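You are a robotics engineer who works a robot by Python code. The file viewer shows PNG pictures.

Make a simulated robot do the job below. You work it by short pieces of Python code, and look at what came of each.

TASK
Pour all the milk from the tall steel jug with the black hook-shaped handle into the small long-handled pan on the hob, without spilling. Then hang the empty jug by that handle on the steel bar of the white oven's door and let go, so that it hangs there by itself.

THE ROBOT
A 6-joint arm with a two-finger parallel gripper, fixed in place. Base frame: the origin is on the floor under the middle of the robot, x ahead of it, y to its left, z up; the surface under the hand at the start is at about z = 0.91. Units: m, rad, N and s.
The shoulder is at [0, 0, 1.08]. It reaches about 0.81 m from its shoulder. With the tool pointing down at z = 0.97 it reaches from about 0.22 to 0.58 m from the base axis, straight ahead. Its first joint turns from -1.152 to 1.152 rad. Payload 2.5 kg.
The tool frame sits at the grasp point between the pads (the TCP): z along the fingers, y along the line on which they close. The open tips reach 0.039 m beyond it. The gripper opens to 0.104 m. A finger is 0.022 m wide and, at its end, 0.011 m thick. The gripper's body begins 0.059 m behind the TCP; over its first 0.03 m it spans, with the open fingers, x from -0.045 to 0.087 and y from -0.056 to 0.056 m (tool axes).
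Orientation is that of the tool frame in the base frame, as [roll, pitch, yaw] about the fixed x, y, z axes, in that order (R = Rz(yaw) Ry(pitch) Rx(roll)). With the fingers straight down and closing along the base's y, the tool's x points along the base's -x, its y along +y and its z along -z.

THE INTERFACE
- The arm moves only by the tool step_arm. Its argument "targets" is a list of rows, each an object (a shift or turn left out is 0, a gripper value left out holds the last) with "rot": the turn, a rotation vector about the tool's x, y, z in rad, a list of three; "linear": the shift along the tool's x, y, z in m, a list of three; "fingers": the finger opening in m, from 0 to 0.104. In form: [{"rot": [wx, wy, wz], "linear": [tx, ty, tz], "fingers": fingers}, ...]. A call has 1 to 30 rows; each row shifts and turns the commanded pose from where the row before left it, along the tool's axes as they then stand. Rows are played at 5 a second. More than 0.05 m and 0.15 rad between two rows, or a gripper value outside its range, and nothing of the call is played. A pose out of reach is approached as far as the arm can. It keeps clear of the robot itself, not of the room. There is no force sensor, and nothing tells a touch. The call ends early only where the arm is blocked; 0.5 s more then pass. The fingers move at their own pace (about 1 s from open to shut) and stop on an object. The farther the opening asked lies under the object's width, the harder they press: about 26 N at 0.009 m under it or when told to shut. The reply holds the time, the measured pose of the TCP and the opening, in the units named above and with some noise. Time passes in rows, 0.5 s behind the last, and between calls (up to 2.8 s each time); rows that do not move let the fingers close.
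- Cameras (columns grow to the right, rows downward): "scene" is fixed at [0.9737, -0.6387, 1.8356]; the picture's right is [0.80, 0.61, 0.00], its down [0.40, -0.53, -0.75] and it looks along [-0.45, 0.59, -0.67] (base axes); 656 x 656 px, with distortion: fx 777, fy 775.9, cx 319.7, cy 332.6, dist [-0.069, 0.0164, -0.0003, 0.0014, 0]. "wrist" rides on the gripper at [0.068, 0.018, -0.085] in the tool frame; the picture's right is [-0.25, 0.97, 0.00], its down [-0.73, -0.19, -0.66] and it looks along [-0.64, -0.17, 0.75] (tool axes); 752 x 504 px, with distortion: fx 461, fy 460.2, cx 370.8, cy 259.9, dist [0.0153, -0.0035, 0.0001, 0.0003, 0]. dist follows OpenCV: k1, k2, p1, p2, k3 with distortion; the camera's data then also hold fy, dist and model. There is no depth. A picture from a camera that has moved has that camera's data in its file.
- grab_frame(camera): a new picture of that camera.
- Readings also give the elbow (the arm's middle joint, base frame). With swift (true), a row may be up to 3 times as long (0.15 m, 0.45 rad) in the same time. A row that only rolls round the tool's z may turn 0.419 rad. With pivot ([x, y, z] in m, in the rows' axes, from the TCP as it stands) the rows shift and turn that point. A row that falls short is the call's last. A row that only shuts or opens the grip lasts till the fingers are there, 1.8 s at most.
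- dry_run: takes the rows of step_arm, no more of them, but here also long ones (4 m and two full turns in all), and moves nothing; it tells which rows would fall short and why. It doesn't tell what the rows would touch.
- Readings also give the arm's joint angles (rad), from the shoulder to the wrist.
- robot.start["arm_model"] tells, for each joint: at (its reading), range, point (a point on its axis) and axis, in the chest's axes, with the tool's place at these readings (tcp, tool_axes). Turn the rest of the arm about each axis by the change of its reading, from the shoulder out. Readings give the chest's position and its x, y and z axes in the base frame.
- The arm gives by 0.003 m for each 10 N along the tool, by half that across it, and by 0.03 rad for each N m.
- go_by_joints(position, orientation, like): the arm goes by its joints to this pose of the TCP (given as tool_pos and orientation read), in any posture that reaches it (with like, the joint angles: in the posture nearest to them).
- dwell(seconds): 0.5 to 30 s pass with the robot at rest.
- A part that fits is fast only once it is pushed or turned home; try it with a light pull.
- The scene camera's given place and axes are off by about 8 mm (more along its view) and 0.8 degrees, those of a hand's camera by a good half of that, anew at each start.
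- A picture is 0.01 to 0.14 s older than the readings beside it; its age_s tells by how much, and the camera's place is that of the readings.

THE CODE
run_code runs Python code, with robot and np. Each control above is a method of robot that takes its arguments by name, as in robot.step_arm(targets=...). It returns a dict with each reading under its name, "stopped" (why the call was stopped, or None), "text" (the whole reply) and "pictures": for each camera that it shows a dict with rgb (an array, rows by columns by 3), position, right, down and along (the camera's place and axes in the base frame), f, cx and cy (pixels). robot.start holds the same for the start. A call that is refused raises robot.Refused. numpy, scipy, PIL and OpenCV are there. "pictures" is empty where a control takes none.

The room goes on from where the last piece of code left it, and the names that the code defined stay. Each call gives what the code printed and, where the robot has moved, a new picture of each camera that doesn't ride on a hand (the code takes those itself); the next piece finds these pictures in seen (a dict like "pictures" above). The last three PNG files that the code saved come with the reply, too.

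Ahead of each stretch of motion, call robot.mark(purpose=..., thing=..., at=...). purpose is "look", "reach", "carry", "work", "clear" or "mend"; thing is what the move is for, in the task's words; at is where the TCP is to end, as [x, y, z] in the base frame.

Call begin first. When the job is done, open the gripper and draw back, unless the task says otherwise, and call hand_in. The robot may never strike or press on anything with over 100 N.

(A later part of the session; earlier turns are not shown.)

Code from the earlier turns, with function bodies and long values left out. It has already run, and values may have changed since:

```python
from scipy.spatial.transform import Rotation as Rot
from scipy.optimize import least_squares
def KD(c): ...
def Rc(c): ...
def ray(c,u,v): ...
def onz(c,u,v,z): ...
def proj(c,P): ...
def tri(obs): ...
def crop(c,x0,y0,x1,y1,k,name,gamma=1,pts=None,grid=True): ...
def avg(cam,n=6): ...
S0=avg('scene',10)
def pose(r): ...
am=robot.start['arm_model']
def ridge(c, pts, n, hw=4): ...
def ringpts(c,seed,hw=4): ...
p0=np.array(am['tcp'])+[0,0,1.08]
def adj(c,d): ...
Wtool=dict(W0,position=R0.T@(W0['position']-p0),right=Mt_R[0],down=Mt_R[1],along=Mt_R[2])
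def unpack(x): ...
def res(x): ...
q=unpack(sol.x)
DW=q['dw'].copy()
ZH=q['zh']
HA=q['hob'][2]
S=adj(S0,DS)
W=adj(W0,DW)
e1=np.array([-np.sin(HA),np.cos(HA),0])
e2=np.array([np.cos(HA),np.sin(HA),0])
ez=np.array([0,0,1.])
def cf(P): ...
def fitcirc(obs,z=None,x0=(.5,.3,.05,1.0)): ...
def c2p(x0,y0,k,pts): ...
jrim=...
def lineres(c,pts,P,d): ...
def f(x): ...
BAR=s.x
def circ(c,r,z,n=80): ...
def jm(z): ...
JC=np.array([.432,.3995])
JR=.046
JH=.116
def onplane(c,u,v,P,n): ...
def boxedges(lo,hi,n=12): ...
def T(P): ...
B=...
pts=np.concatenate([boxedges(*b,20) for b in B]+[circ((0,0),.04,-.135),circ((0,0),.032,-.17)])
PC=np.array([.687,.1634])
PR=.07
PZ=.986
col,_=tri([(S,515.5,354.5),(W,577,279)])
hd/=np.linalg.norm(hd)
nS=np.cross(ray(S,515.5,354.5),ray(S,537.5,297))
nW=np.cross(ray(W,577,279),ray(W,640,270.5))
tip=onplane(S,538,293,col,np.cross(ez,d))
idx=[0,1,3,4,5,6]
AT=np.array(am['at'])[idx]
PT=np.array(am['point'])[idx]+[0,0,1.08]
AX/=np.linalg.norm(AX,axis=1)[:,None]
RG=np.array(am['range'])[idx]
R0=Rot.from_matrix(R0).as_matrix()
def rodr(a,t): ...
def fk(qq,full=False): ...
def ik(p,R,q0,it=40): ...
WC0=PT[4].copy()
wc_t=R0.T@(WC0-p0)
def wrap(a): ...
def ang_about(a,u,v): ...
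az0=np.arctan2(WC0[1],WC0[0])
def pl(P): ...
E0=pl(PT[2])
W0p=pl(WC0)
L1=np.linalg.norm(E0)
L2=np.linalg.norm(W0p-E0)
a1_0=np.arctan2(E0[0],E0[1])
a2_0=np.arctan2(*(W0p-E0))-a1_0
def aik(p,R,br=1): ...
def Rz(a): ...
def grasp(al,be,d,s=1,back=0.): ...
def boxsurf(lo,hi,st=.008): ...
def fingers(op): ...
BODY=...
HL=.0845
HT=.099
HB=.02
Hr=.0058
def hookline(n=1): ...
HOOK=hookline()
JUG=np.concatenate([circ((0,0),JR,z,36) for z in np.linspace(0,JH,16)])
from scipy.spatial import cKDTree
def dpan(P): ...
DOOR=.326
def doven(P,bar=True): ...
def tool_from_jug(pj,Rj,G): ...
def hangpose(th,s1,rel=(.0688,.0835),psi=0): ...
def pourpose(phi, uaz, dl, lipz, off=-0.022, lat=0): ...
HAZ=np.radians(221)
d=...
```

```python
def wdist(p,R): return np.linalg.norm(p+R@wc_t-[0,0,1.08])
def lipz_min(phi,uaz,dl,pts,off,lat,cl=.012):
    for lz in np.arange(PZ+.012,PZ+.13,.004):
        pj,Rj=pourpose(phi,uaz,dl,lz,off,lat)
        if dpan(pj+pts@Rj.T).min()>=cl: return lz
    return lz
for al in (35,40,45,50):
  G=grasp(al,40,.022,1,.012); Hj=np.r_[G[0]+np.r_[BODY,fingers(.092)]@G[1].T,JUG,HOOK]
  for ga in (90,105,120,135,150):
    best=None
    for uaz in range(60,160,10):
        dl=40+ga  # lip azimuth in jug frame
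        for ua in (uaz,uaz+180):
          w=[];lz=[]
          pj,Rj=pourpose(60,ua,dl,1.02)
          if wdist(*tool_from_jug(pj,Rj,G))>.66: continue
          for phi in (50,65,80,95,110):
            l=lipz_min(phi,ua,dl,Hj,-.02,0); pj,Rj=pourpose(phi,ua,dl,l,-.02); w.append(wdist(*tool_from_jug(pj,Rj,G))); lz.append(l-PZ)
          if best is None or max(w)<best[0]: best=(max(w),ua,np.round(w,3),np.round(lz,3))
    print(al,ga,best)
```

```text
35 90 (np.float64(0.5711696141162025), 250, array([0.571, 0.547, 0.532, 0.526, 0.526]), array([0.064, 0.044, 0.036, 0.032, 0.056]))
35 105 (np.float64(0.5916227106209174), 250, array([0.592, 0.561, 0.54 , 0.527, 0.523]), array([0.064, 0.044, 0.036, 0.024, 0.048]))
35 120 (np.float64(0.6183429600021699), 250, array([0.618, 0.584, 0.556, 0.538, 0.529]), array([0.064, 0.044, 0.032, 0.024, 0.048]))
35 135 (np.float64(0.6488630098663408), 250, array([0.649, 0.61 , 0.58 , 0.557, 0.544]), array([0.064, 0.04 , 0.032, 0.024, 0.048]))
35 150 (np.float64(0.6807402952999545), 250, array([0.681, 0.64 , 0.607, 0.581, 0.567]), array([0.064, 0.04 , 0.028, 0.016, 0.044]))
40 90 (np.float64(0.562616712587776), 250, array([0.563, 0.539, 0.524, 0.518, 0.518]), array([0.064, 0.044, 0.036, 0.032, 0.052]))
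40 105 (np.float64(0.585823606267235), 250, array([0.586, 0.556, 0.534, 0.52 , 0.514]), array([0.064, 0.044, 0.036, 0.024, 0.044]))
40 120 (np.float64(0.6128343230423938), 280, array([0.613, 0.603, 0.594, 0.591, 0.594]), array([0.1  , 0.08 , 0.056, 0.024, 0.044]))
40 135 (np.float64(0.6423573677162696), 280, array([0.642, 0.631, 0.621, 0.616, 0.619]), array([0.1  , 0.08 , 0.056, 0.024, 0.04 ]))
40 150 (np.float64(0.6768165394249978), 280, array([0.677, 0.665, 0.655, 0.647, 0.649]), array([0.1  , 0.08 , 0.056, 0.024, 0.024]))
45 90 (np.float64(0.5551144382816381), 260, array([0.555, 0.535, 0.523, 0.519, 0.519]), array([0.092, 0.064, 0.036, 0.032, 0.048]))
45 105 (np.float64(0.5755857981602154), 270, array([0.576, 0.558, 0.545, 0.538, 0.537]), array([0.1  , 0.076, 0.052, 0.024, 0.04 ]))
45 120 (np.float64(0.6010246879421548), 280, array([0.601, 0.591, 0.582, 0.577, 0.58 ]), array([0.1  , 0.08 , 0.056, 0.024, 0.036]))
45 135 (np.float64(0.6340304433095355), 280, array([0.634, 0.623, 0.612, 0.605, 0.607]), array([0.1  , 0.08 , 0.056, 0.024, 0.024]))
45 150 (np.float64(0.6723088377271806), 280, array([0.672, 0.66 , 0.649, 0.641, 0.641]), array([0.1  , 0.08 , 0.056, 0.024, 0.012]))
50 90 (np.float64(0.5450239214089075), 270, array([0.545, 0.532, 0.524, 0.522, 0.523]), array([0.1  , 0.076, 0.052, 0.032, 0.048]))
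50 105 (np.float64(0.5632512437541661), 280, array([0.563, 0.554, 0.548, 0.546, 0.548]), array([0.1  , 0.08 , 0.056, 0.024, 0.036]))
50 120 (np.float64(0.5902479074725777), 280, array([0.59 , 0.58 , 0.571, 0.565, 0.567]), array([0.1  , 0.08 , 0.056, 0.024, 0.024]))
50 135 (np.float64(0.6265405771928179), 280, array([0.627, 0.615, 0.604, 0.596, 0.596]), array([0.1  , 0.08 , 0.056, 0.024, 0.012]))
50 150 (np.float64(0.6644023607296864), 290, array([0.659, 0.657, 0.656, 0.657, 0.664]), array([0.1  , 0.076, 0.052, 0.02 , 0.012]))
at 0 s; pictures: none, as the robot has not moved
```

```python
def streampts(phi,dl):
    # stream centre lines in jug frame
    phi,dl=np.radians([phi,dl]); ul=np.array([np.cos(dl),np.sin(dl),0]); lip=ul*JR+ez*JH
    u=np.cos(phi)*ul+np.sin(phi)*ez; dn=np.sin(phi)*ul-np.cos(phi)*ez
    t=np.linspace(0,.15,25)[:,None]
    return np.concatenate([lip+v*t*u+4.9*t*t*dn for v in(.03,.2,.4)])
FO=fingers(.104); FC=fingers(.092); HT_=cKDTree(HOOK); JT_=cKDTree(JUG)
rows=[]
for al in (35,40,45,50):
 for be in (15,20,25,30,35,40,45):
  for d in(.022,.028,.034):
    G=grasp(al,be,d,1,.016); Bj=G[0]+BODY@G[1].T; Fj=G[0]+FO@G[1].T
    ch=HT_.query(np.r_[Bj,Fj])[0].min()-Hr; cj=JT_.query(Bj)[0].min()
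    pj,Rj=hangpose(20,-.2); cb=doven(pj+Bj@Rj.T).min(); cfi=doven(pj+Fj@Rj.T).min()
    tr=cKDTree(np.r_[Bj,G[0]+FC@G[1].T])
    cs=[min(tr.query(streampts(ph,be+ga))[0].min() for ph in(65,80,95,110)) for ga in(105,115,125)]
    if cb>.008 and cfi>.003: print(al,be,d,'hook %.3f jug %.3f body %.3f fing %.3f'%(ch,cj,cb,cfi),np.round(cs,3))
```

```text
35 15 0.022 hook 0.029 jug 0.031 body 0.024 fing 0.027 [0.011 0.018 0.025]
35 15 0.028 hook 0.023 jug 0.026 body 0.020 fing 0.024 [0.015 0.021 0.028]
35 15 0.034 hook 0.018 jug 0.021 body 0.017 fing 0.021 [0.018 0.025 0.031]
35 20 0.022 hook 0.030 jug 0.031 body 0.027 fing 0.023 [0.011 0.018 0.025]
35 20 0.028 hook 0.025 jug 0.026 body 0.023 fing 0.020 [0.015 0.021 0.028]
35 20 0.034 hook 0.020 jug 0.021 body 0.021 fing 0.017 [0.018 0.025 0.031]
35 25 0.022 hook 0.033 jug 0.031 body 0.030 fing 0.019 [0.011 0.018 0.025]
35 25 0.028 hook 0.028 jug 0.026 body 0.027 fing 0.016 [0.015 0.021 0.028]
35 25 0.034 hook 0.023 jug 0.021 body 0.025 fing 0.013 [0.018 0.025 0.031]
35 30 0.022 hook 0.029 jug 0.031 body 0.035 fing 0.015 [0.011 0.018 0.025]
35 30 0.028 hook 0.027 jug 0.026 body 0.032 fing 0.012 [0.015 0.021 0.028]
35 30 0.034 hook 0.025 jug 0.021 body 0.026 fing 0.009 [0.018 0.025 0.031]
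35 35 0.022 hook 0.025 jug 0.031 body 0.038 fing 0.011 [0.011 0.018 0.025]
35 35 0.028 hook 0.023 jug 0.026 body 0.032 fing 0.009 [0.015 0.021 0.028]
35 35 0.034 hook 0.020 jug 0.021 body 0.026 fing 0.006 [0.018 0.025 0.031]
35 40 0.022 hook 0.021 jug 0.031 body 0.038 fing 0.008 [0.011 0.018 0.025]
35 40 0.028 hook 0.018 jug 0.026 body 0.032 fing 0.005 [0.015 0.021 0.028]
35 45 0.022 hook 0.016 jug 0.031 body 0.038 fing 0.005 [0.011 0.018 0.025]
40 20 0.022 hook 0.025 jug 0.029 body 0.008 fing 0.022 [0.012 0.019 0.025]
40 25 0.022 hook 0.028 jug 0.029 body 0.013 fing 0.018 [0.012 0.019 0.025]
40 25 0.028 hook 0.024 jug 0.024 body 0.011 fing 0.014 [0.016 0.022 0.028]
40 25 0.034 hook 0.020 jug 0.020 body 0.009 fing 0.011 [0.019 0.026 0.032]
40 30 0.022 hook 0.027 jug 0.029 body 0.017 fing 0.014 [0.012 0.019 0.025]
40 30 0.028 hook 0.025 jug 0.024 body 0.015 fing 0.011 [0.016 0.022 0.028]
40 30 0.034 hook 0.020 jug 0.020 body 0.013 fing 0.007 [0.019 0.026 0.032]
40 35 0.022 hook 0.023 jug 0.029 body 0.023 fing 0.011 [0.012 0.019 0.025]
40 35 0.028 hook 0.020 jug 0.024 body 0.021 fing 0.007 [0.016 0.022 0.028]
40 35 0.034 hook 0.018 jug 0.020 body 0.019 fing 0.004 [0.019 0.026 0.032]
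40 40 0.022 hook 0.019 jug 0.029 body 0.030 fing 0.007 [0.012 0.019 0.025]
40 40 0.028 hook 0.016 jug 0.024 body 0.025 fing 0.004 [0.016 0.022 0.028]
40 45 0.022 hook 0.015 jug 0.029 body 0.031 fing 0.004 [0.012 0.019 0.025]
45 35 0.022 hook 0.021 jug 0.027 body 0.008 fing 0.010 [0.012 0.019 0.025]
45 40 0.022 hook 0.017 jug 0.027 body 0.016 fing 0.007 [0.012 0.019 0.025]
45 40 0.028 hook 0.013 jug 0.023 body 0.013 fing 0.003 [0.016 0.023 0.029]
45 45 0.022 hook 0.012 jug 0.027 body 0.023 fing 0.004 [0.012 0.019 0.025]
50 45 0.022 hook 0.010 jug 0.026 body 0.011 fing 0.003 [0.012 0.019 0.024]
at 0 s; pictures: none, as the robot has not moved
```

```python
def show(name,p,R):
    print('%-10s'%name,np.round(p,3),'wd %.3f'%wdist(p,R),*[None if (a:=aik(p,R,b)) is None else np.round(a,2) for b in(1,-1)])
for be,ga,ua in((32,115,250),(-32,-115,135)):
    print('----',be)
    G=grasp(40,be,.028,1,.016)
    pj,Rj=np.r_[JC,ZH],Rz(HAZ); p,R=tool_from_jug(pj,Rj,G); show('pre',p-.09*R[:,2],R); show('grasp',p,R); show('lift',p+.08*ez,R)
    Hj=np.r_[G[0]+np.r_[BODY,FC]@G[1].T,JUG,HOOK]
    for phi in(50,65,80,95,110):
        l=lipz_min(phi,ua,be+ga,Hj,-.02,0); show('pour%d %.3f'%(phi,l-PZ),*tool_from_jug(*pourpose(phi,ua,be+ga,l,-.02),G))
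    for s1 in(-.1,-.2,-.3):
        show('entry%.1f'%s1,*tool_from_jug(*hangpose(30,s1,(.0625,-.01)),G))
        show('hang%.1f'%s1,*tool_from_jug(*hangpose(20,s1),G))
```

```text
---- 32
pre        [0.412 0.334 1.086] wd 0.457 [-0.5   0.49  1.61  0.61  0.78  1.61] [-0.5   0.49  1.61 -2.13 -0.78 -1.12]
grasp      [0.429 0.39  1.017] wd 0.479 [-0.59  0.71  1.49  0.73  0.64  1.61] [-0.59  0.71  1.49 -2.09 -0.64 -1.21]
lift       [0.429 0.39  1.097] wd 0.502 [-0.59  0.6   1.36  0.45  0.83  1.83] [-0.59  0.6   1.36 -2.26 -0.83 -0.88]
pour50 0.064 [0.7   0.227 1.078] wd 0.605 None None
pour65 0.044 [0.697 0.219 1.069] wd 0.572 [-0.26  1.01  0.83  0.28  0.43 -2.12] [-0.26  1.01  0.83 -2.64 -0.43  1.24]
pour80 0.036 [0.693 0.208 1.069] wd 0.545 [-0.21  0.96  1.07  1.56  0.34  3.06] [-0.21  0.96  1.07 -1.4  -0.34  0.1 ]
pour95 0.024 [0.689 0.196 1.062] wd 0.526 [-0.16  0.99  1.21  2.12  0.66  2.47] [-0.16  0.99  1.21 -0.68 -0.66 -0.33]
pour110 0.044 [0.684 0.183 1.083] wd 0.516 [-0.13  1.    1.27  2.22  0.97  2.36] [-0.13  1.    1.27 -0.41 -0.97 -0.27]
entry-0.1  [0.192 0.057 0.805] wd 0.212 [-0.66  0.92  2.63 -2.48  0.58  1.67] [-0.66  0.92  2.63  0.96 -0.58 -1.17]
hang-0.1   [0.22  0.085 0.732] wd 0.313 [-0.69  1.15  2.25 -1.75  0.43  1.  ] [-0.69  1.15  2.25  1.61 -0.43 -1.93]
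entry-0.2  [ 0.262 -0.014  0.805] wd 0.244 [-0.22  0.88  2.51 -2.51  0.58  1.23] [-0.22  0.88  2.51  0.93 -0.58 -1.61]
hang-0.2   [0.29  0.014 0.732] wd 0.335 [-0.35  1.14  2.16 -1.85  0.5   0.7 ] [-0.35  1.14  2.16  1.55 -0.5  -2.18]
entry-0.3  [ 0.333 -0.085  0.805] wd 0.307 [ 0.07  0.88  2.27 -2.29  0.42  0.76] [ 0.07  0.88  2.27  1.06 -0.42 -2.17]
hang-0.3   [ 0.361 -0.057  0.732] wd 0.384 [-0.09  1.15  1.96 -1.69  0.5   0.24] [-0.09  1.15  1.96  1.71 -0.5  -2.65]
---- -32
pre        [0.365 0.389 1.086] wd 0.466 [-1.01  0.51  1.57 -1.03  0.85 -1.98] [-1.01  0.51  1.57  2.56 -0.85  1.6 ]
grasp      [0.422 0.398 1.017] wd 0.485 [-0.92  0.72  1.46 -1.07  0.7  -1.9 ] [-0.92  0.72  1.46  2.43 -0.7   1.6 ]
lift       [0.422 0.398 1.097] wd 0.507 [-0.92  0.62  1.33 -0.93  0.9  -2.21] [-0.92  0.62  1.33  2.69 -0.9   1.4 ]
pour50 0.060 [0.726 0.111 1.074] wd 0.602 [-0.15  1.23  0.24 -0.25  1.03  1.5 ] [-0.15  1.23  0.24 -2.85 -1.03 -1.09]
pour65 0.044 [0.72  0.118 1.069] wd 0.571 [-0.21  1.    0.84 -0.58  0.44  1.99] [-0.21  1.    0.84  2.78 -0.44 -0.93]
pour80 0.036 [0.712 0.126 1.069] wd 0.546 [-0.27  0.96  1.06 -1.72  0.39  3.02] [-0.27  0.96  1.06  1.62 -0.39  0.07]
pour95 0.024 [0.703 0.135 1.062] wd 0.528 [-0.32  0.99  1.2  -2.4   0.68 -2.86] [-0.32  0.99  1.2   1.09 -0.68  0.63]
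pour110 0.024 [0.693 0.144 1.063] wd 0.519 [-0.35  1.05  1.25 -2.72  1.02 -2.89] [-0.35  1.05  1.25  0.97 -1.02  0.79]
entry-0.1  [0.199 0.049 0.805] wd 0.275 [-0.05  0.87  2.4   0.76  0.3  -1.2 ] [-0.05  0.87  2.4  -2.23 -0.3   2.09]
hang-0.1   [0.227 0.077 0.732] wd 0.358 [-0.2   1.14  2.07  0.3   0.43 -0.62] [-0.2   1.14  2.07 -2.62 -0.43  2.74]
entry-0.2  [ 0.27  -0.022  0.805] wd 0.348 [ 0.18  0.9   2.11  0.12  0.56 -0.9 ] [ 0.18  0.9   2.11 -2.73 -0.56  2.53]
hang-0.2   [0.298 0.006 0.732] wd 0.417 [ 0.02  1.17  1.81 -0.08  0.69 -0.58] [ 0.02  1.17  1.81 -2.86 -0.69  2.92]
entry-0.3  [ 0.34  -0.093  0.805] wd 0.431 [ 0.31  0.99  1.74 -0.12  0.89 -0.96] [ 0.31  0.99  1.74 -2.8  -0.89  2.65]
hang-0.3   [ 0.368 -0.065  0.732] wd 0.489 [ 0.17  1.26  1.44 -0.28  1.02 -0.72] [ 0.17  1.26  1.44 -2.88 -1.02  2.96]
at 0 s; pictures: none, as the robot has not moved
```

```python
G=grasp(40,32,.028,1,.016); Hj=np.r_[G[0]+np.r_[BODY,FC]@G[1].T,JUG,HOOK]
for phi in (45,55,65,75,85,95,105,115):
    out=[]
    for ga in(-105,-115,-125,-135,-145):
        line=[]
        for ua in(105,115,125,135,145,155):
            l=lipz_min(phi,ua,32+ga,Hj,-.02,0); p,R=tool_from_jug(*pourpose(phi,ua,32+ga,l,-.02,.008),G); a=aik(p,R,1)
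            if a is None or wdist(p,R)>.595: line.append('%24s'%'-'); continue
            if a[5]<-1: a[5]+=2*np.pi
            line.append('%3d %.3f %5.2f %4.2f %4.2f'%((l-PZ)*1000,wdist(p,R),*a[3:]))
        print(phi,ga,' | '.join(line))
    print()
```

```text
45 -105  72 0.575 -0.91 0.87 2.73 |  72 0.574 -0.69 0.72 2.50 |  72 0.579 -0.40 0.66 2.14 |  72 0.588 -0.11 0.72 1.72 |                        - |                        -
45 -115  72 0.588 -0.73 1.02 2.34 |  72 0.590 -0.53 0.94 2.08 |                        - |                        - |                        - |                        -
45 -125                        - |                        - |                        - |                        - |                        - |                        -
45 -135                        - |                        - |                        - |                        - |                        - |                        -
45 -145                        - |                        - |                        - |                        - |                        - |                        -

55 -105  52 0.570 -1.20 0.88 2.90 |  52 0.563 -1.07 0.66 2.81 |  52 0.561 -0.82 0.47 2.55 |  52 0.566 -0.34 0.38 2.01 |  52 0.576  0.16 0.45 1.39 |  52 0.592  0.35 0.67 1.01
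55 -115  52 0.582 -0.98 0.97 2.50 |  52 0.577 -0.80 0.79 2.33 |  52 0.578 -0.55 0.68 2.04 |  52 0.585 -0.25 0.67 1.64 |                        - |                        -
55 -125                        - |                        - |                        - |                        - |                        - |                        -
55 -135                        - |                        - |                        - |                        - |                        - |                        -
55 -145                        - |                        - |                        - |                        - |                        - |                        -

65 -105  48 0.568 -1.44 0.97 2.97 |  48 0.556 -1.42 0.71 3.02 |  48 0.549 -1.38 0.47 3.01 |  48 0.549 -1.16 0.24 2.81 |  48 0.555  0.08 0.13 1.52 |  48 0.567  0.78 0.32 0.64
65 -115  44 0.579 -1.23 1.01 2.61 |  44 0.569 -1.14 0.77 2.57 |  44 0.564 -0.96 0.55 2.41 |  44 0.564 -0.60 0.40 2.03 |  44 0.571 -0.04 0.39 1.38 |  44 0.583  0.31 0.54 0.86
65 -125  44 0.595 -1.06 1.18 2.18 |  44 0.586 -0.92 0.95 2.11 |  44 0.582 -0.73 0.78 1.92 |  44 0.584 -0.47 0.69 1.61 |  44 0.590 -0.18 0.71 1.21 |                        -
65 -135                        - |                        - |                        - |                        - |                        - |                        -
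65 -145                        - |                        - |                        - |                        - |                        - |                        -

75 -105  40 0.567 -1.67 1.06 3.02 |  40 0.550 -1.74 0.81 3.18 |  40 0.538 -1.87 0.58 3.34 |  40 0.533 -2.10 0.36 3.60 |  40 0.536 -2.76 0.18 4.24 |  40 0.545  2.12 0.21 -0.75
75 -115  40 0.578 -1.46 1.09 2.67 |  40 0.562 -1.46 0.82 2.76 |  40 0.551 -1.45 0.57 2.80 |  40 0.547 -1.39 0.33 2.77 |  40 0.549 -0.88 0.12 2.26 |  40 0.558  0.82 0.19 0.43
75 -125  36 0.593 -1.29 1.21 2.27 |  36 0.578 -1.22 0.92 2.32 |  36 0.568 -1.12 0.68 2.27 |  36 0.563 -0.91 0.48 2.08 |  36 0.565 -0.44 0.34 1.58 |  36 0.572  0.16 0.38 0.87
75 -135                        - |                        - |  32 0.587 -0.93 0.90 1.82 |  32 0.582 -0.74 0.72 1.63 |  32 0.583 -0.45 0.62 1.30 |  32 0.588 -0.13 0.63 0.88
75 -145                        - |                        - |                        - |                        - |                        - |                        -

85 -105  32 0.568 -1.88 1.18 3.03 |  32 0.546 -2.00 0.95 3.25 |  32 0.530 -2.20 0.76 3.48 |  32 0.521 -2.49 0.59 3.77 |  32 0.520 -2.94 0.47 4.18 |  32 0.526  2.75 0.44 4.69
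85 -115  32 0.578 -1.68 1.18 2.70 |  32 0.557 -1.75 0.92 2.89 |  32 0.541 -1.88 0.69 3.07 |  32 0.532 -2.09 0.47 3.31 |  32 0.530 -2.54 0.29 3.75 |  32 0.535  2.74 0.22 4.69
85 -125  28 0.592 -1.51 1.26 2.32 |  28 0.571 -1.51 0.97 2.49 |  28 0.556 -1.54 0.71 2.60 |  28 0.546 -1.59 0.47 2.69 |  28 0.542 -1.65 0.23 2.77 |  28 0.546  1.66 0.01 -0.54
85 -135                        - |  28 0.590 -1.32 1.13 2.04 |  28 0.574 -1.28 0.85 2.11 |  28 0.564 -1.20 0.60 2.09 |  28 0.559 -1.00 0.38 1.91 |  28 0.559 -0.39 0.24 1.27
85 -145                        - |                        - |                        - |  24 0.583 -1.02 0.83 1.64 |  24 0.576 -0.84 0.62 1.49 |  24 0.574 -0.51 0.48 1.14

95 -105  24 0.569 -2.07 1.30 3.00 |  24 0.544 -2.22 1.11 3.25 |  24 0.525 -2.43 0.96 3.50 |  24 0.513 -2.71 0.84 3.76 |  24 0.509 -3.05 0.75 4.05 |  24 0.513  2.83 0.72 4.36
95 -115  24 0.579 -1.89 1.28 2.70 |  24 0.553 -2.00 1.06 2.95 |  24 0.534 -2.18 0.86 3.19 |  24 0.520 -2.45 0.70 3.46 |  24 0.515 -2.83 0.58 3.80 |  24 0.517  2.97 0.52 4.22
95 -125  24 0.593 -1.71 1.34 2.33 |  24 0.567 -1.77 1.07 2.59 |  24 0.547 -1.89 0.83 2.79 |  24 0.532 -2.09 0.62 3.03 |  24 0.525 -2.43 0.44 3.36 |  24 0.524 -3.04 0.33 3.92
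95 -135                        - |  24 0.585 -1.58 1.17 2.18 |  24 0.564 -1.62 0.89 2.36 |  24 0.548 -1.71 0.65 2.51 |  24 0.538 -1.88 0.42 2.70 |  24 0.535 -2.29 0.21 3.12
95 -145                        - |                        - |  20 0.584 -1.43 1.04 1.92 |  20 0.566 -1.44 0.77 2.04 |  20 0.554 -1.45 0.52 2.10 |  20 0.547 -1.43 0.28 2.11

105 -105  28 0.572 -2.24 1.41 2.93 |  28 0.545 -2.39 1.26 3.20 |  28 0.523 -2.60 1.14 3.44 |  28 0.509 -2.86 1.05 3.67 |  28 0.503  3.13 0.99 3.91 |  28 0.506  2.81 0.97 4.14
105 -115  20 0.581 -2.07 1.39 2.66 |  20 0.553 -2.21 1.20 2.94 |  20 0.530 -2.40 1.05 3.19 |  20 0.514 -2.66 0.93 3.45 |  20 0.505 -2.98 0.85 3.71 |  20 0.505  2.95 0.81 3.99
105 -125  16 0.595 -1.91 1.43 2.32 |  16 0.566 -2.01 1.19 2.64 |  16 0.541 -2.17 1.00 2.89 |  16 0.523 -2.41 0.84 3.14 |  16 0.512 -2.73 0.73 3.43 |  16 0.508 -3.13 0.65 3.76
105 -135                        - |  16 0.582 -1.82 1.25 2.26 |  16 0.557 -1.93 1.01 2.52 |  16 0.536 -2.12 0.81 2.76 |  16 0.522 -2.40 0.64 3.04 |  16 0.515 -2.80 0.52 3.41
105 -145                        - |                        - |  12 0.576 -1.74 1.10 2.12 |  12 0.553 -1.85 0.86 2.34 |  12 0.536 -2.05 0.65 2.58 |  12 0.525 -2.37 0.47 2.90

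115 -105  40 0.574 -2.40 1.51 2.84 |  40 0.546 -2.56 1.40 3.11 |  40 0.523 -2.76 1.31 3.34 |  40 0.508 -3.00 1.25 3.56 |  40 0.501  3.02 1.20 3.76 |  40 0.503  2.74 1.18 3.96
115 -115  28 0.584 -2.24 1.49 2.59 |  28 0.554 -2.39 1.34 2.89 |  28 0.529 -2.58 1.23 3.13 |  28 0.511 -2.82 1.14 3.37 |  28 0.500 -3.10 1.09 3.59 |  28 0.499  2.88 1.06 3.81
115 -125                        - |  20 0.566 -2.21 1.33 2.61 |  20 0.539 -2.38 1.18 2.88 |  20 0.518 -2.62 1.06 3.12 |  20 0.504 -2.90 0.98 3.37 |  20 0.499  3.07 0.93 3.61
115 -135                        - |  20 0.582 -2.03 1.36 2.27 |  16 0.553 -2.18 1.17 2.57 |  16 0.529 -2.38 1.01 2.83 |  16 0.512 -2.66 0.90 3.09 |  16 0.503 -2.99 0.82 3.36
115 -145                        - |                        - |  16 0.571 -1.99 1.21 2.21 |  16 0.545 -2.15 1.02 2.48 |  16 0.524 -2.39 0.86 2.74 |  16 0.511 -2.70 0.75 3.03
at 0 s; pictures: none, as the robot has not moved
```

```python
from scipy.spatial.transform import Slerp
CMD=[p0.copy(),R0.copy()]; LOG=[]
def rows_of(poses,fing=None,start=None):
    p,R=start or CMD; rows=[]
    for i,(pn,Rn) in enumerate(poses):
        r={'linear':(R.T@(pn-p)).tolist(),'rot':Rot.from_matrix(R.T@Rn).as_rotvec().tolist()}
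        if fing is not None:
            f=fing[i] if hasattr(fing,'__len__') else fing
            if f is not None: r['fingers']=float(f)
        rows.append(r); p,R=pn,Rn
    return rows
def ease(n,a=.3):
    t=(np.arange(n)+.5)/n; v=np.minimum(1,np.minimum(t,1-t)/a); v=np.sin(v*np.pi/2)**1.0; return np.cumsum(v)/v.sum()
def slerp(Ra,Rb,t): return Ra@Rot.from_rotvec(t*Rot.from_matrix(Ra.T@Rb).as_rotvec()).as_matrix()
def line(a,b,n,e=.3): return [(a[0]+(b[0]-a[0])*t,slerp(a[1],b[1],t)) for t in ease(n,e)]
def check(poses,start=None,every=1,extra=None):
    rows=rows_of(poses,start=start); print('n',len(rows),'max lin %.3f rot %.3f'%(max(np.linalg.norm(r['linear']) for r in rows),max(np.linalg.norm(r['rot']) for r in rows)))
    for i,(p,R) in enumerate(poses):
        if i%every==0 or i==len(poses)-1:
            a=aik(p,R); print(i,np.round(p,3),'wd %.3f'%wdist(p,R),None if a is None else np.round(a,2),extra(p,R) if extra else '')
def qof(r): return np.array(r['joint angles'])[idx]
def run(poses,fing=None):
    global LAST
    rows=rows_of(poses,fing); r=robot.step_arm(targets=rows); LAST=r
    CMD[0],CMD[1]=poses[-1][0].copy(),poses[-1][1].copy()
    p,R=pose(r); print('t',r['time_s'],'stopped',r['stopped'],'open',r['opening'],'pos',p,'err mm',np.round((p-CMD[0])*1000,1),'rot err',np.round(Rot.from_matrix(R@CMD[1].T).as_rotvec(),4),'q',qof(r))
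    LOG.append((r['time_s'],p,R,qof(r),CMD[0].copy(),CMD[1].copy())); return r
pg,Rg=tool_from_jug(np.r_[JC,ZH],Rz(HAZ),G)
pre=(pg-.095*Rg[:,2],Rg)
ts=ease(20,.25); c1=pre[0]-.09*Rg[:,2]
path=[((1-t)**2*p0+2*t*(1-t)*c1+t*t*pre[0],slerp(R0,Rg,t)) for t in ts]
check(path,every=2)
print(robot.dry_run(targets=rows_of(path))['text'])
```

```text
n 20 max lin 0.022 rot 0.119
0 [0.341 0.108 1.257] wd 0.526 [-0.3   0.21  1.21 -0.73  2.14 -0.42] 
2 [0.349 0.131 1.243] wd 0.528 [-0.32  0.26  1.2  -0.65  2.1  -0.24] 
4 [0.36  0.167 1.221] wd 0.528 [-0.35  0.32  1.19 -0.51  2.01  0.04] 
6 [0.371 0.202 1.198] wd 0.526 [-0.37  0.38  1.21 -0.35  1.88  0.34] 
8 [0.381 0.233 1.177] wd 0.520 [-0.39  0.42  1.25 -0.18  1.72  0.62] 
10 [0.389 0.26  1.156] wd 0.511 [-0.41  0.44  1.31 -0.02  1.53  0.87] 
12 [0.397 0.285 1.137] wd 0.498 [-0.43  0.46  1.39  0.15  1.33  1.11] 
14 [0.403 0.305 1.118] wd 0.483 [-0.45  0.47  1.47  0.31  1.12  1.33] 
16 [0.408 0.322 1.101] wd 0.467 [-0.48  0.47  1.56  0.48  0.92  1.51] 
18 [0.411 0.33  1.091] wd 0.458 [-0.5   0.48  1.61  0.58  0.8   1.6 ] 
19 [0.411 0.331 1.09 ] wd 0.456 [-0.5   0.48  1.61  0.6   0.79  1.62] 
every row is in reach
at 0 s; pictures: scene
```

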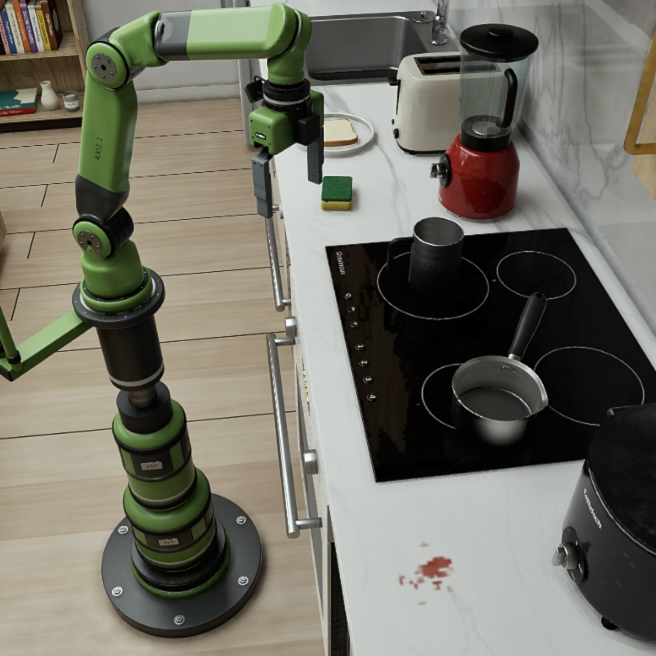

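```python
robot.mark(purpose='reach',thing='tall steel jug',at=pg.tolist())
r=run(path)
W1=avg('wrist',8); S1=avg('scene',8); r1=r
W1a=adj(W1,DW)
jpts=np.r_[circ(JC,JR,ZH+JH),circ(JC,JR,ZH),np.r_[JC,ZH]+HOOK@Rz(HAZ).T]
crop(W1,0,0,752,504,2,'a.png',.6,proj(W1a,jpts))
```

```text
t 4.5 stopped None open 0.1038 pos [0.4108 0.3336 1.0901] err mm [-0.3  2.3  0.2] rot err [-0.0024  0.0028 -0.0004] q [-0.504  0.478  1.609  0.588  0.789  1.628]
at 5 s; pictures: scene, a.png
```

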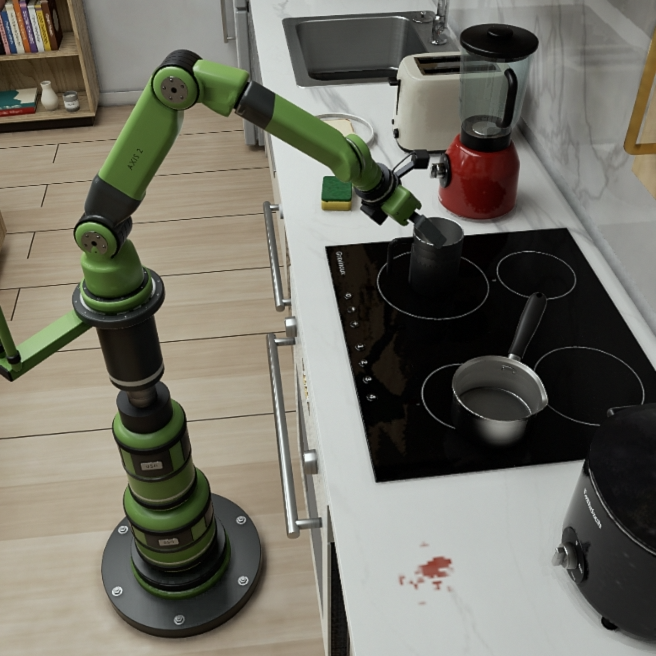

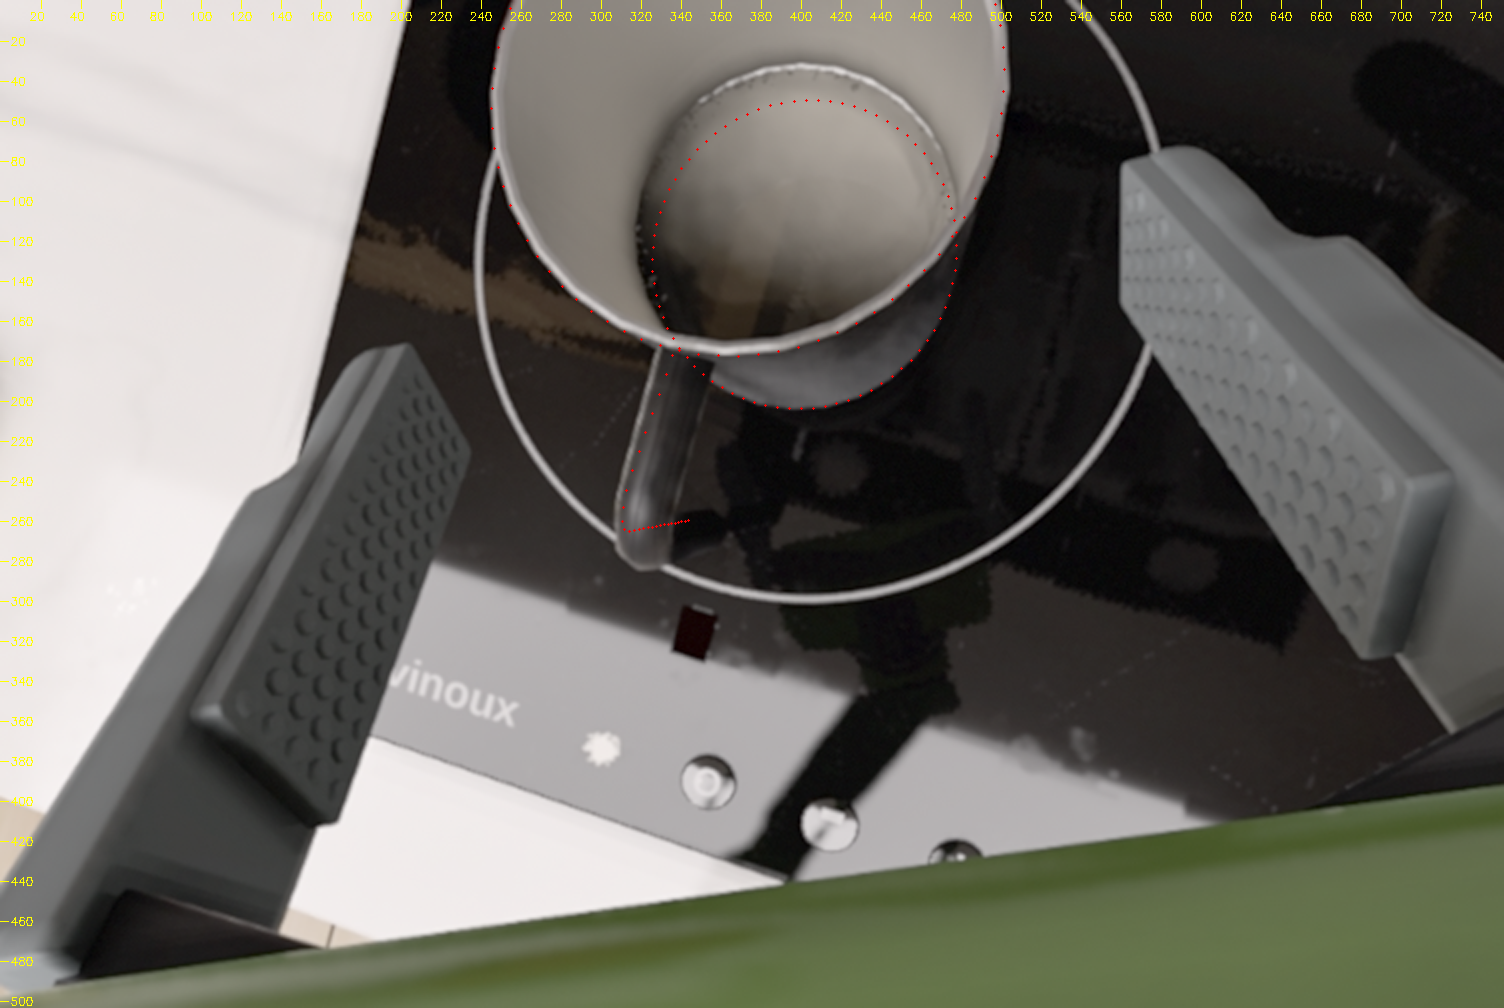

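```python
crop(W1,235,0,515,215,5,'a.png',1)
crop(W1,290,160,400,300,8,'b.png',.4)
crop(S1,350,130,490,320,6,'c.png',.6)
```

```text
at 5 s; pictures: a.png, b.png, c.png
```

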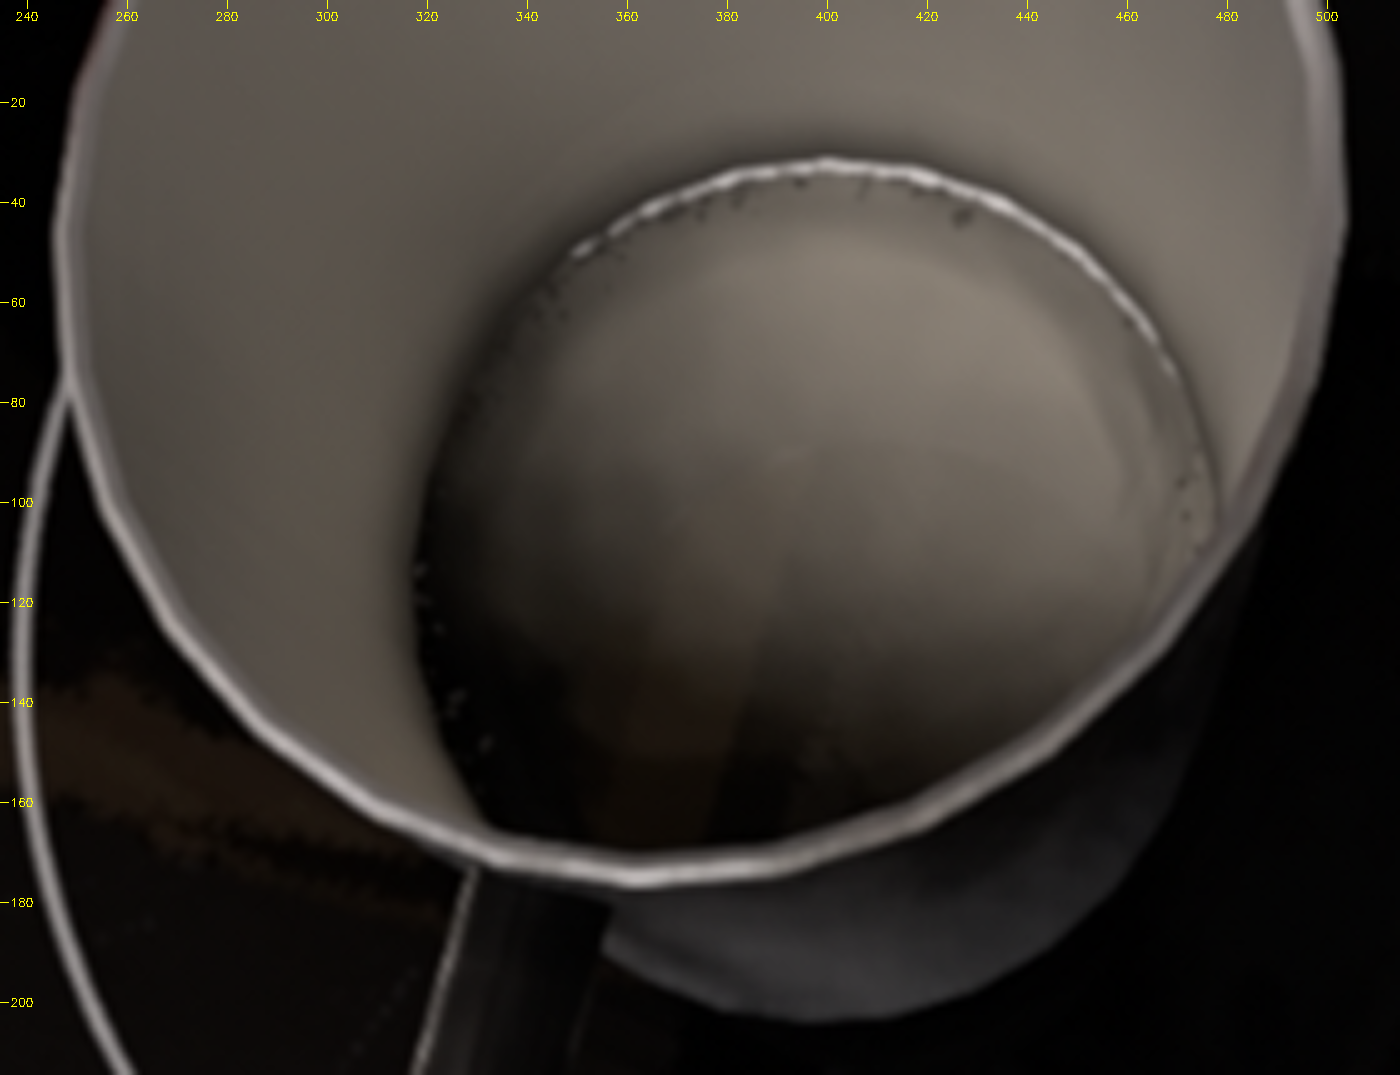

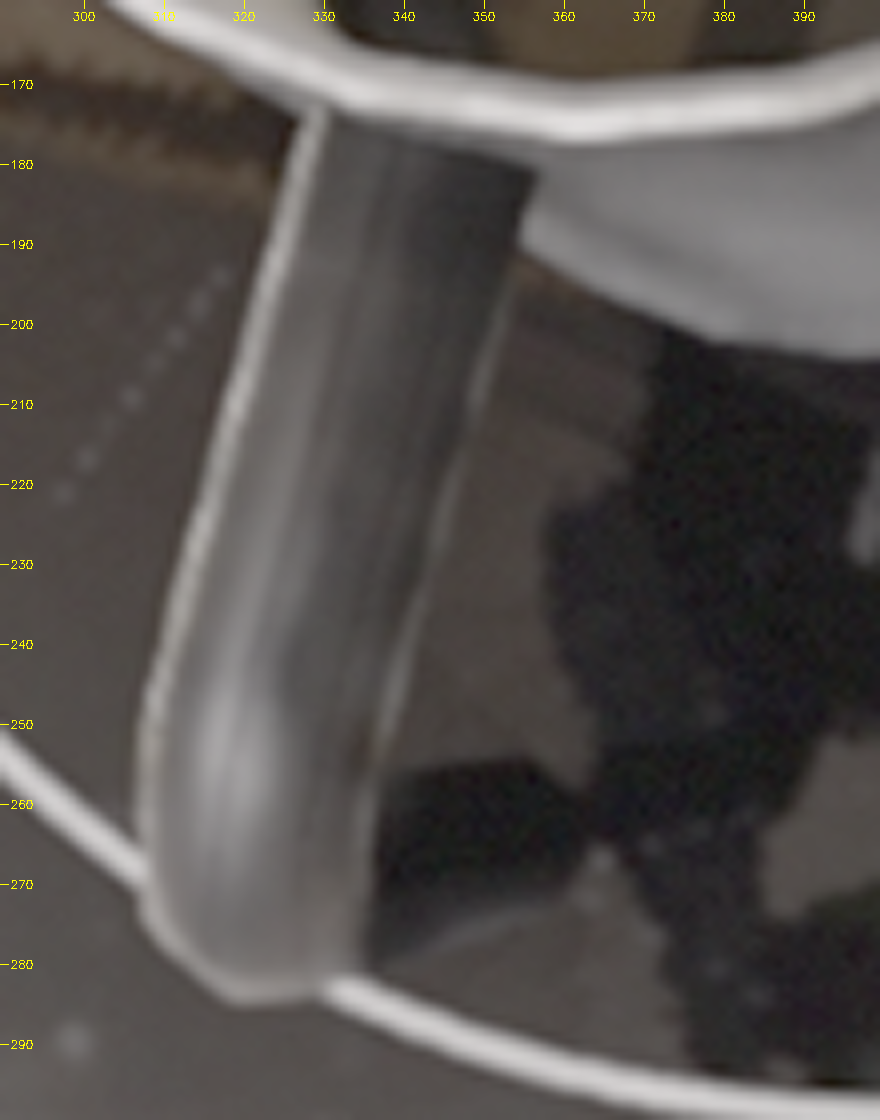

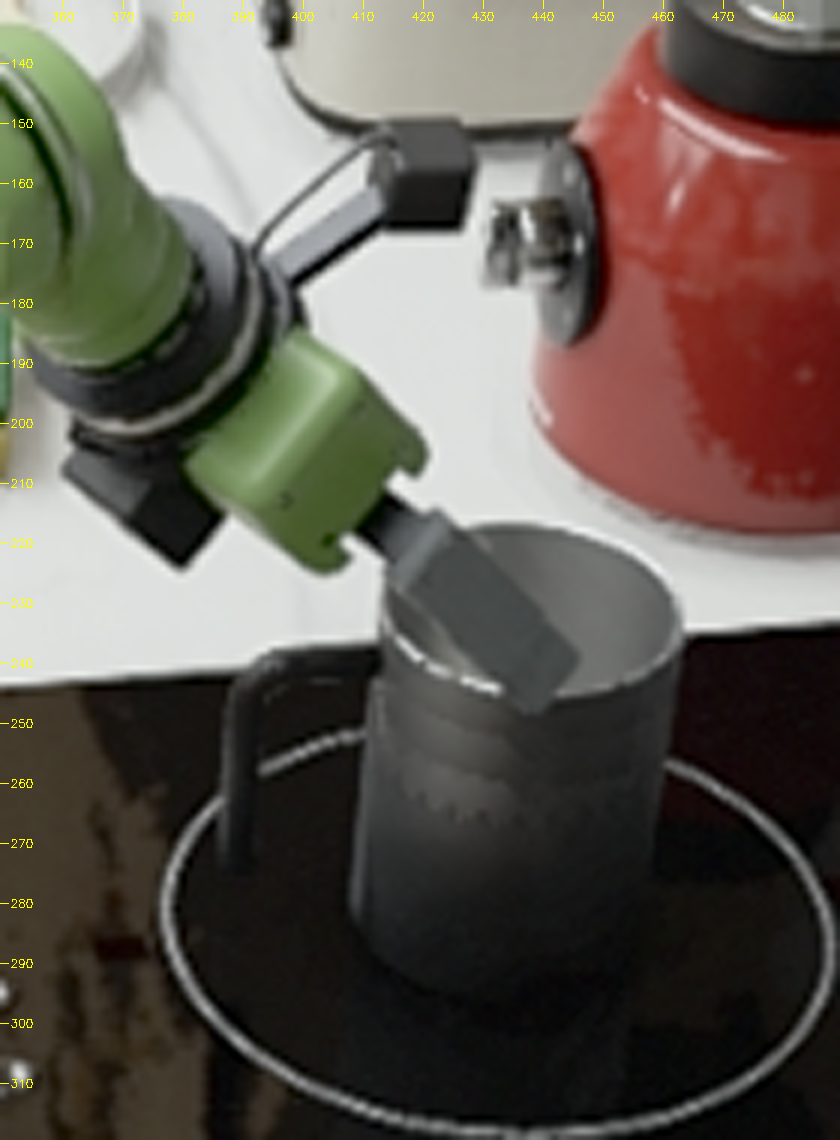

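```python
rimW=c2p(235,0,5,[(108,5),(72,100),(53,240),(62,385),(103,520),(165,635),(255,735),(365,815),(495,868),(640,887),(785,877),(925,830),(1055,755),(1170,655),(1260,527),(1320,380),(1348,215),(1340,70)])
botW=c2p(235,0,5,[(602,950),(720,1012),(810,1023),(900,1017),(980,990),(1050,950),(1115,890),(1165,815)])
menW=c2p(235,0,5,[(580,250),(650,210),(735,177),(830,163),(920,175),(1000,205),(1075,255),(1140,325),(1172,372),(1215,490),(415,560),(420,680),(450,760),(440,440)])
print('rim',fitcirc([(S,jrim),(W1a,rimW)],None,(.43,.4,.045,1.03)))
print('rim W only',fitcirc([(W1a,rimW)],ZH+JH,(.43,.4,.045,1.03)))
print('bot',fitcirc([(W1a,botW)],ZH,(.43,.4,.045,1.03)))
for z in(.92,.93,.94,.95,.96): print('men',z,fitcirc([(W1a,menW)],z,(.43,.4,.045,1.03))[0])
ringW1=ringpts(W1,[(247,80),(239,130),(250,195),(280,245),(305,266)]); ringW1=np.r_[ringW1,ringpts(W1,[(335,284),(400,299),(470,288),(535,245),(572,182)]),ringpts(W1,[(538,3),(555,22),(568,44),(577,68)])]
print('ring',fitcirc([(W1a,ringW1)],ZH,(.43,.4,.1,1.03)),q['ring'][2])
pb=c2p(420,160,5,[(150,695),(230,730),(320,740),(400,725),(470,697),(525,660),(585,580)]); pbs=c2p(420,280,7,[(285,810),(360,770),(470,748),(580,765),(680,815),(750,878),(778,925)])
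print('pan floor',fitcirc([(S,pbs),(W,pb)],None,(.68,.16,.06,.92)))
```

```text
rim (array([0.4323, 0.3991, 0.0459, 1.0332]), array([-1.5, -0.8,  0. ,  0.7, -0.5, -2.2, -0.2,  0.2, -0.2, -0. , -0. ,
       -0.3,  0.4,  0.8,  0.7,  0.6,  0.4,  0.3,  0. , -0. , -0.1, -0.3,
       -0.1, -0.2, -0. ,  0.4,  0.5,  0.4,  0.5,  0.5,  0. ]))
rim W only (array([0.4326, 0.3997, 0.0465, 1.    ]), array([-0.4,  0.1,  0.1,  0.2,  0.1,  0.1, -0. , -0. , -0. , -0.2, -0.1,
       -0.2, -0.1,  0.3,  0.2,  0.1, -0. , -0.1,  0. ]))
bot (array([0.4317, 0.3985, 0.0453, 1.    ]), array([-0. ,  0.2, -0.2,  0. , -0. ,  0.1,  0.1, -0.1,  0. ]))
men 0.92 [0.4329 0.4066 0.0481 1.    ]
men 0.93 [0.4326 0.4037 0.0464 1.    ]
men 0.94 [0.4322 0.4008 0.0446 1.    ]
men 0.95 [0.4319 0.3978 0.0429 1.    ]
men 0.96 [0.4315 0.3949 0.0412 1.    ]
ring (array([0.432 , 0.3985, 0.1033, 1.    ]), array([-0.9,  0.3,  0.2,  0.2,  0.1,  0.1,  0.1,  0. ,  0. ,  0. , -0.1,
       -0.1, -0.1, -0.1, -0.1, -0.1,  0.1,  0.2,  0.1, -0. ,  0. ,  0. ,
        0. ,  0. ,  0. ,  0. , -0. , -0. ,  0. ])) [0.4339 0.3967 0.104 ]
pan floor (array([0.6875, 0.162 , 0.0619, 0.923 ]), array([ 0.1, -0.7,  0.6,  0.5, -0.3,  0.3,  0.5,  0.1, -0.3,  0.5, -0.2,
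       -0.3, -0.3, -0.6, -0. ]))
at 5 s; pictures: none, as the robot has not moved
```

```python
JC=np.array([.4323,.3993]); JH=1.0335-ZH
hW=c2p(290,160,8,[(305,118),(250,300),(190,520),(140,720),(138,880),(175,965),(240,1003),(320,1000),(535,180),(500,340),(440,560),(392,730),(420,770),(520,757),(590,830),(565,895),(470,925)])
hS=[(412,237.2),(400,237.6),(393,238.7),(388.5,243),(387,250),(386.3,260),(385.5,270),(388.5,275.3),(392.7,257.5),(392,270),(403,243.5)]
def hookpts(az,hl,ht,hb,rc=.013):
    a=np.linspace(0,np.pi/2,30)
    H=np.r_[np.linspace([JR-.003,0,ht],[hl-rc,0,ht],60),np.c_[hl-rc+rc*np.sin(a),a*0,ht-rc+rc*np.cos(a)],np.linspace([hl,0,ht-rc],[hl,0,hb],150)]
    return np.r_[JC,ZH]+H@Rz(az).T
def f(x):
    H=hookpts(x[0],x[1],x[2],x[3]+x[4],x[5]); r=[]
    for c,pp,w_ in((W1a,hW,.0004),(S,hS,.001)):
        for p in pp:
            d=ray(c,*p); r.append((np.linalg.norm(np.cross(H-c['position'],d),axis=1).min()-x[4])/w_)
    return np.array(r)
s=least_squares(f,[np.radians(224),.086,.1,.025,.0057,.013],x_scale=[.1,.01,.01,.01,.001,.01],diff_step=1e-3); print(np.degrees(s.x[0]),s.x[1:],np.round(s.fun,1))
HX=s.x
crop(W1,290,160,400,300,8,'b.png',.4,proj(W1a,hookpts(HX[0],HX[1],HX[2],HX[3],HX[5])))
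crop(S0,370,220,430,300,12,'a.png',.4,proj(S,hookpts(HX[0],HX[1],HX[2],HX[3],HX[5])))
# camera-derived tool pose
Wt0=dict(Wtool); 
def toolpose_from_cam(c):
    R=Rot.from_matrix(Rc(c).T@Rc(Wtool)).as_matrix(); return c['position']-R@Wtool['position'],R
pp,RR=toolpose_from_cam(W1); print(pp-CMD[0],Rot.from_matrix(RR@CMD[1].T).as_rotvec(),fk(qof(r1))[0]-CMD[0])
```

```text
224.78061123680254 [0.0851 0.1012 0.0241 0.006  0.0123] [ 0.3  0.8  0.7  0.4 -0.2  0.2  0.2  0.6 -1.   0.3  0.6  0.6 -1.2  0.1
  1.4  0.3 -2.5 -1.5 -0.5  0.  -0.2  0.   0.2  0.6 -0.9 -0.8 -0.6 -0.5]
[-0.0009  0.0011 -0.0009] [-0.0035  0.0007  0.0005] [-0.0006  0.0016  0.0011]
at 5 s; pictures: b.png, a.png
```

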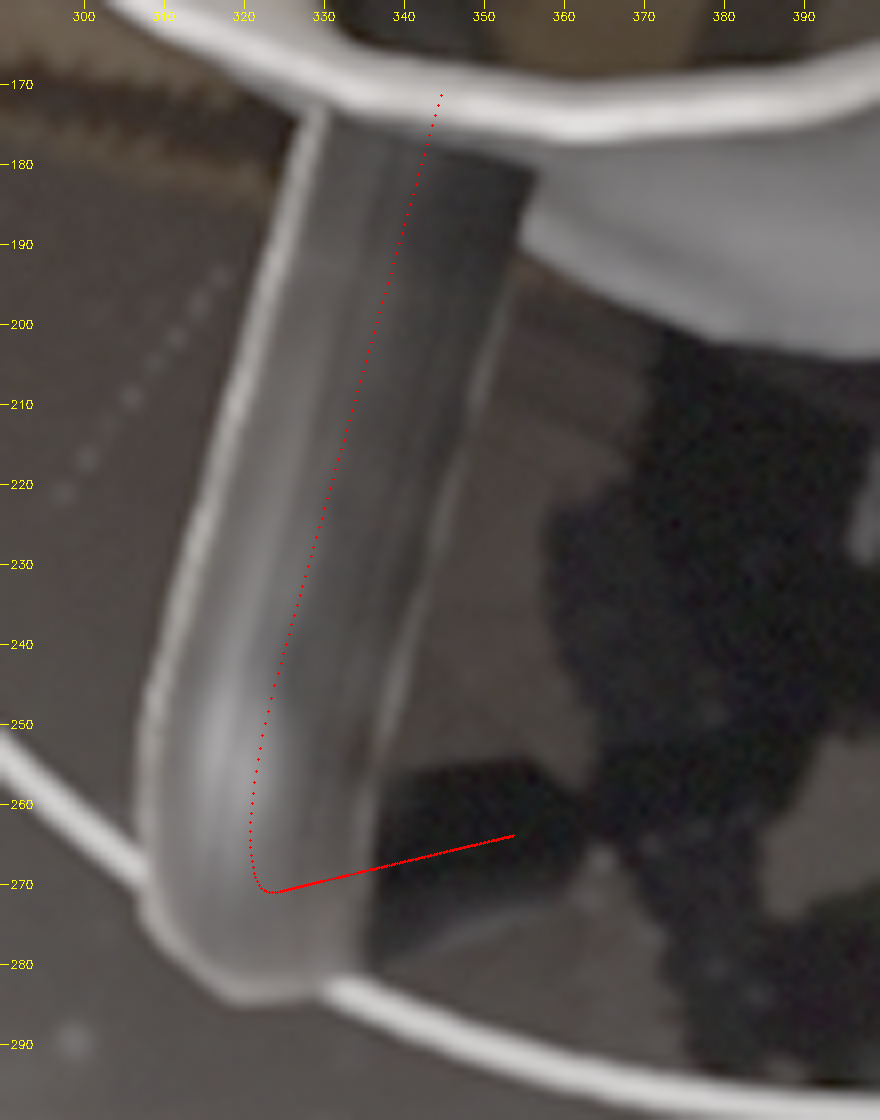

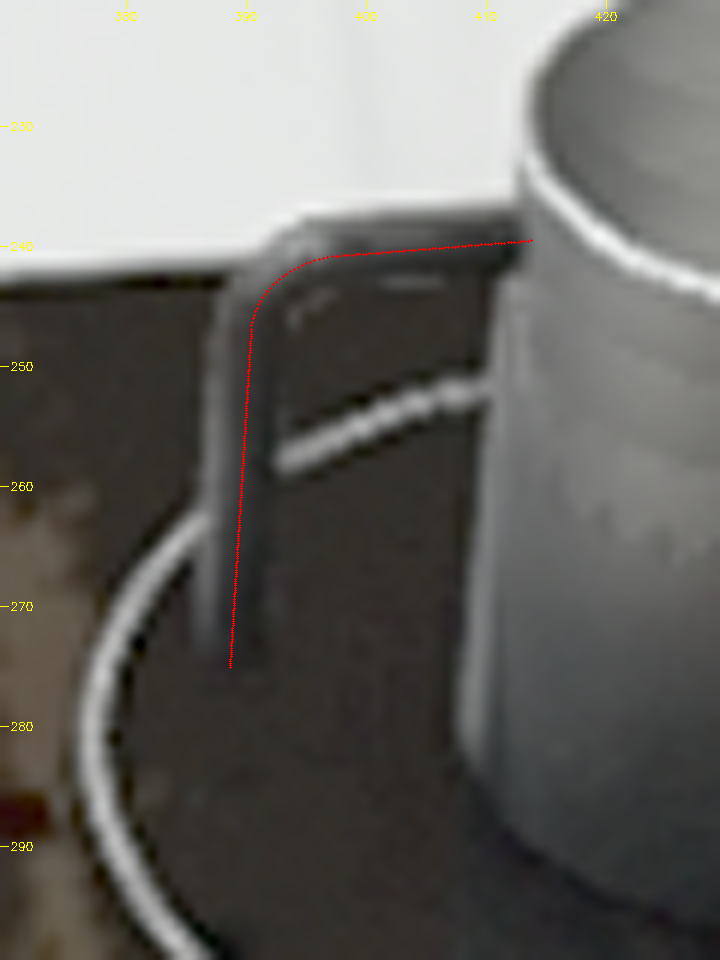

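```python
HAZ=HX[0]; HL,HT,HB,Hr=.0851,.1012,.023,.006; HOOK=hookline(); JUG=np.concatenate([circ((0,0),JR,z,36) for z in np.linspace(0,JH,16)])
G=grasp(40,32,.029,1,.015)
pg,Rg=tool_from_jug(np.r_[JC,ZH],Rz(HAZ),G)
ts=ease(9,.35); a0=(CMD[0].copy(),CMD[1].copy()); c1=pg-.06*Rg[:,2]
path=[((1-t)**2*a0[0]+2*t*(1-t)*c1+t*t*pg,slerp(a0[1],Rg,min(1,t*2.5))) for t in ts]
JW=cKDTree(np.r_[JC,ZH]+np.r_[np.concatenate([circ((0,0),JR,z,150) for z in np.linspace(0,JH,60)])]); HW=cKDTree(np.r_[JC,ZH]+HOOK@Rz(HAZ).T)
hand=np.r_[BODY,FO]
check(path,extra=lambda p,R:'%.4f %.4f'%(JW.query(p+hand@R.T)[0].min(),HW.query(p+hand@R.T)[0].min()-Hr))
robot.mark(purpose='reach',thing='tall steel jug',at=pg.tolist())
r=run(path+[path[-1],path[-1]],[None]*10+[.078])
W2=avg('wrist',8); S2=avg('scene',6); W2a=adj(W2,DW)
jpts=np.r_[circ(JC,JR,ZH+JH),np.r_[JC,ZH]+HOOK@Rz(HAZ).T]
crop(W2,0,0,752,504,2,'a.png',.7,proj(W2a,jpts))
crop(S2,350,170,490,320,7,'b.png',.6,proj(S,jpts))
```

```text
n 9 max lin 0.015 rot 0.023
0 [0.412 0.333 1.088] wd 0.458 [-0.5   0.49  1.61  0.6   0.79  1.61] 0.0325 0.0329
1 [0.414 0.337 1.082] wd 0.461 [-0.5   0.51  1.59  0.61  0.79  1.59] 0.0260 0.0290
2 [0.417 0.344 1.073] wd 0.465 [-0.51  0.54  1.57  0.62  0.8   1.56] 0.0169 0.0249
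3 [0.42  0.352 1.063] wd 0.470 [-0.52  0.58  1.54  0.63  0.8   1.53] 0.0085 0.0232
4 [0.422 0.361 1.052] wd 0.473 [-0.53  0.61  1.53  0.65  0.77  1.53] 0.0055 0.0226
5 [0.425 0.37  1.04 ] wd 0.477 [-0.55  0.65  1.51  0.67  0.75  1.53] 0.0057 0.0222
6 [0.428 0.38  1.028] wd 0.481 [-0.56  0.69  1.48  0.69  0.73  1.53] 0.0059 0.0220
7 [0.429 0.387 1.019] wd 0.484 [-0.57  0.72  1.46  0.7   0.71  1.53] 0.0060 0.0219
8 [0.43  0.39  1.016] wd 0.486 [-0.58  0.73  1.46  0.71  0.71  1.53] 0.0060 0.0220
t 7.5 stopped None open 0.0912 pos [0.4299 0.3919 1.0159] err mm [-0.2  2.  -0.1] rot err [-0.0039  0.0014  0.0013] q [-0.578  0.728  1.452  0.698  0.709  1.545]
at 8 s; pictures: scene, a.png, b.png
```

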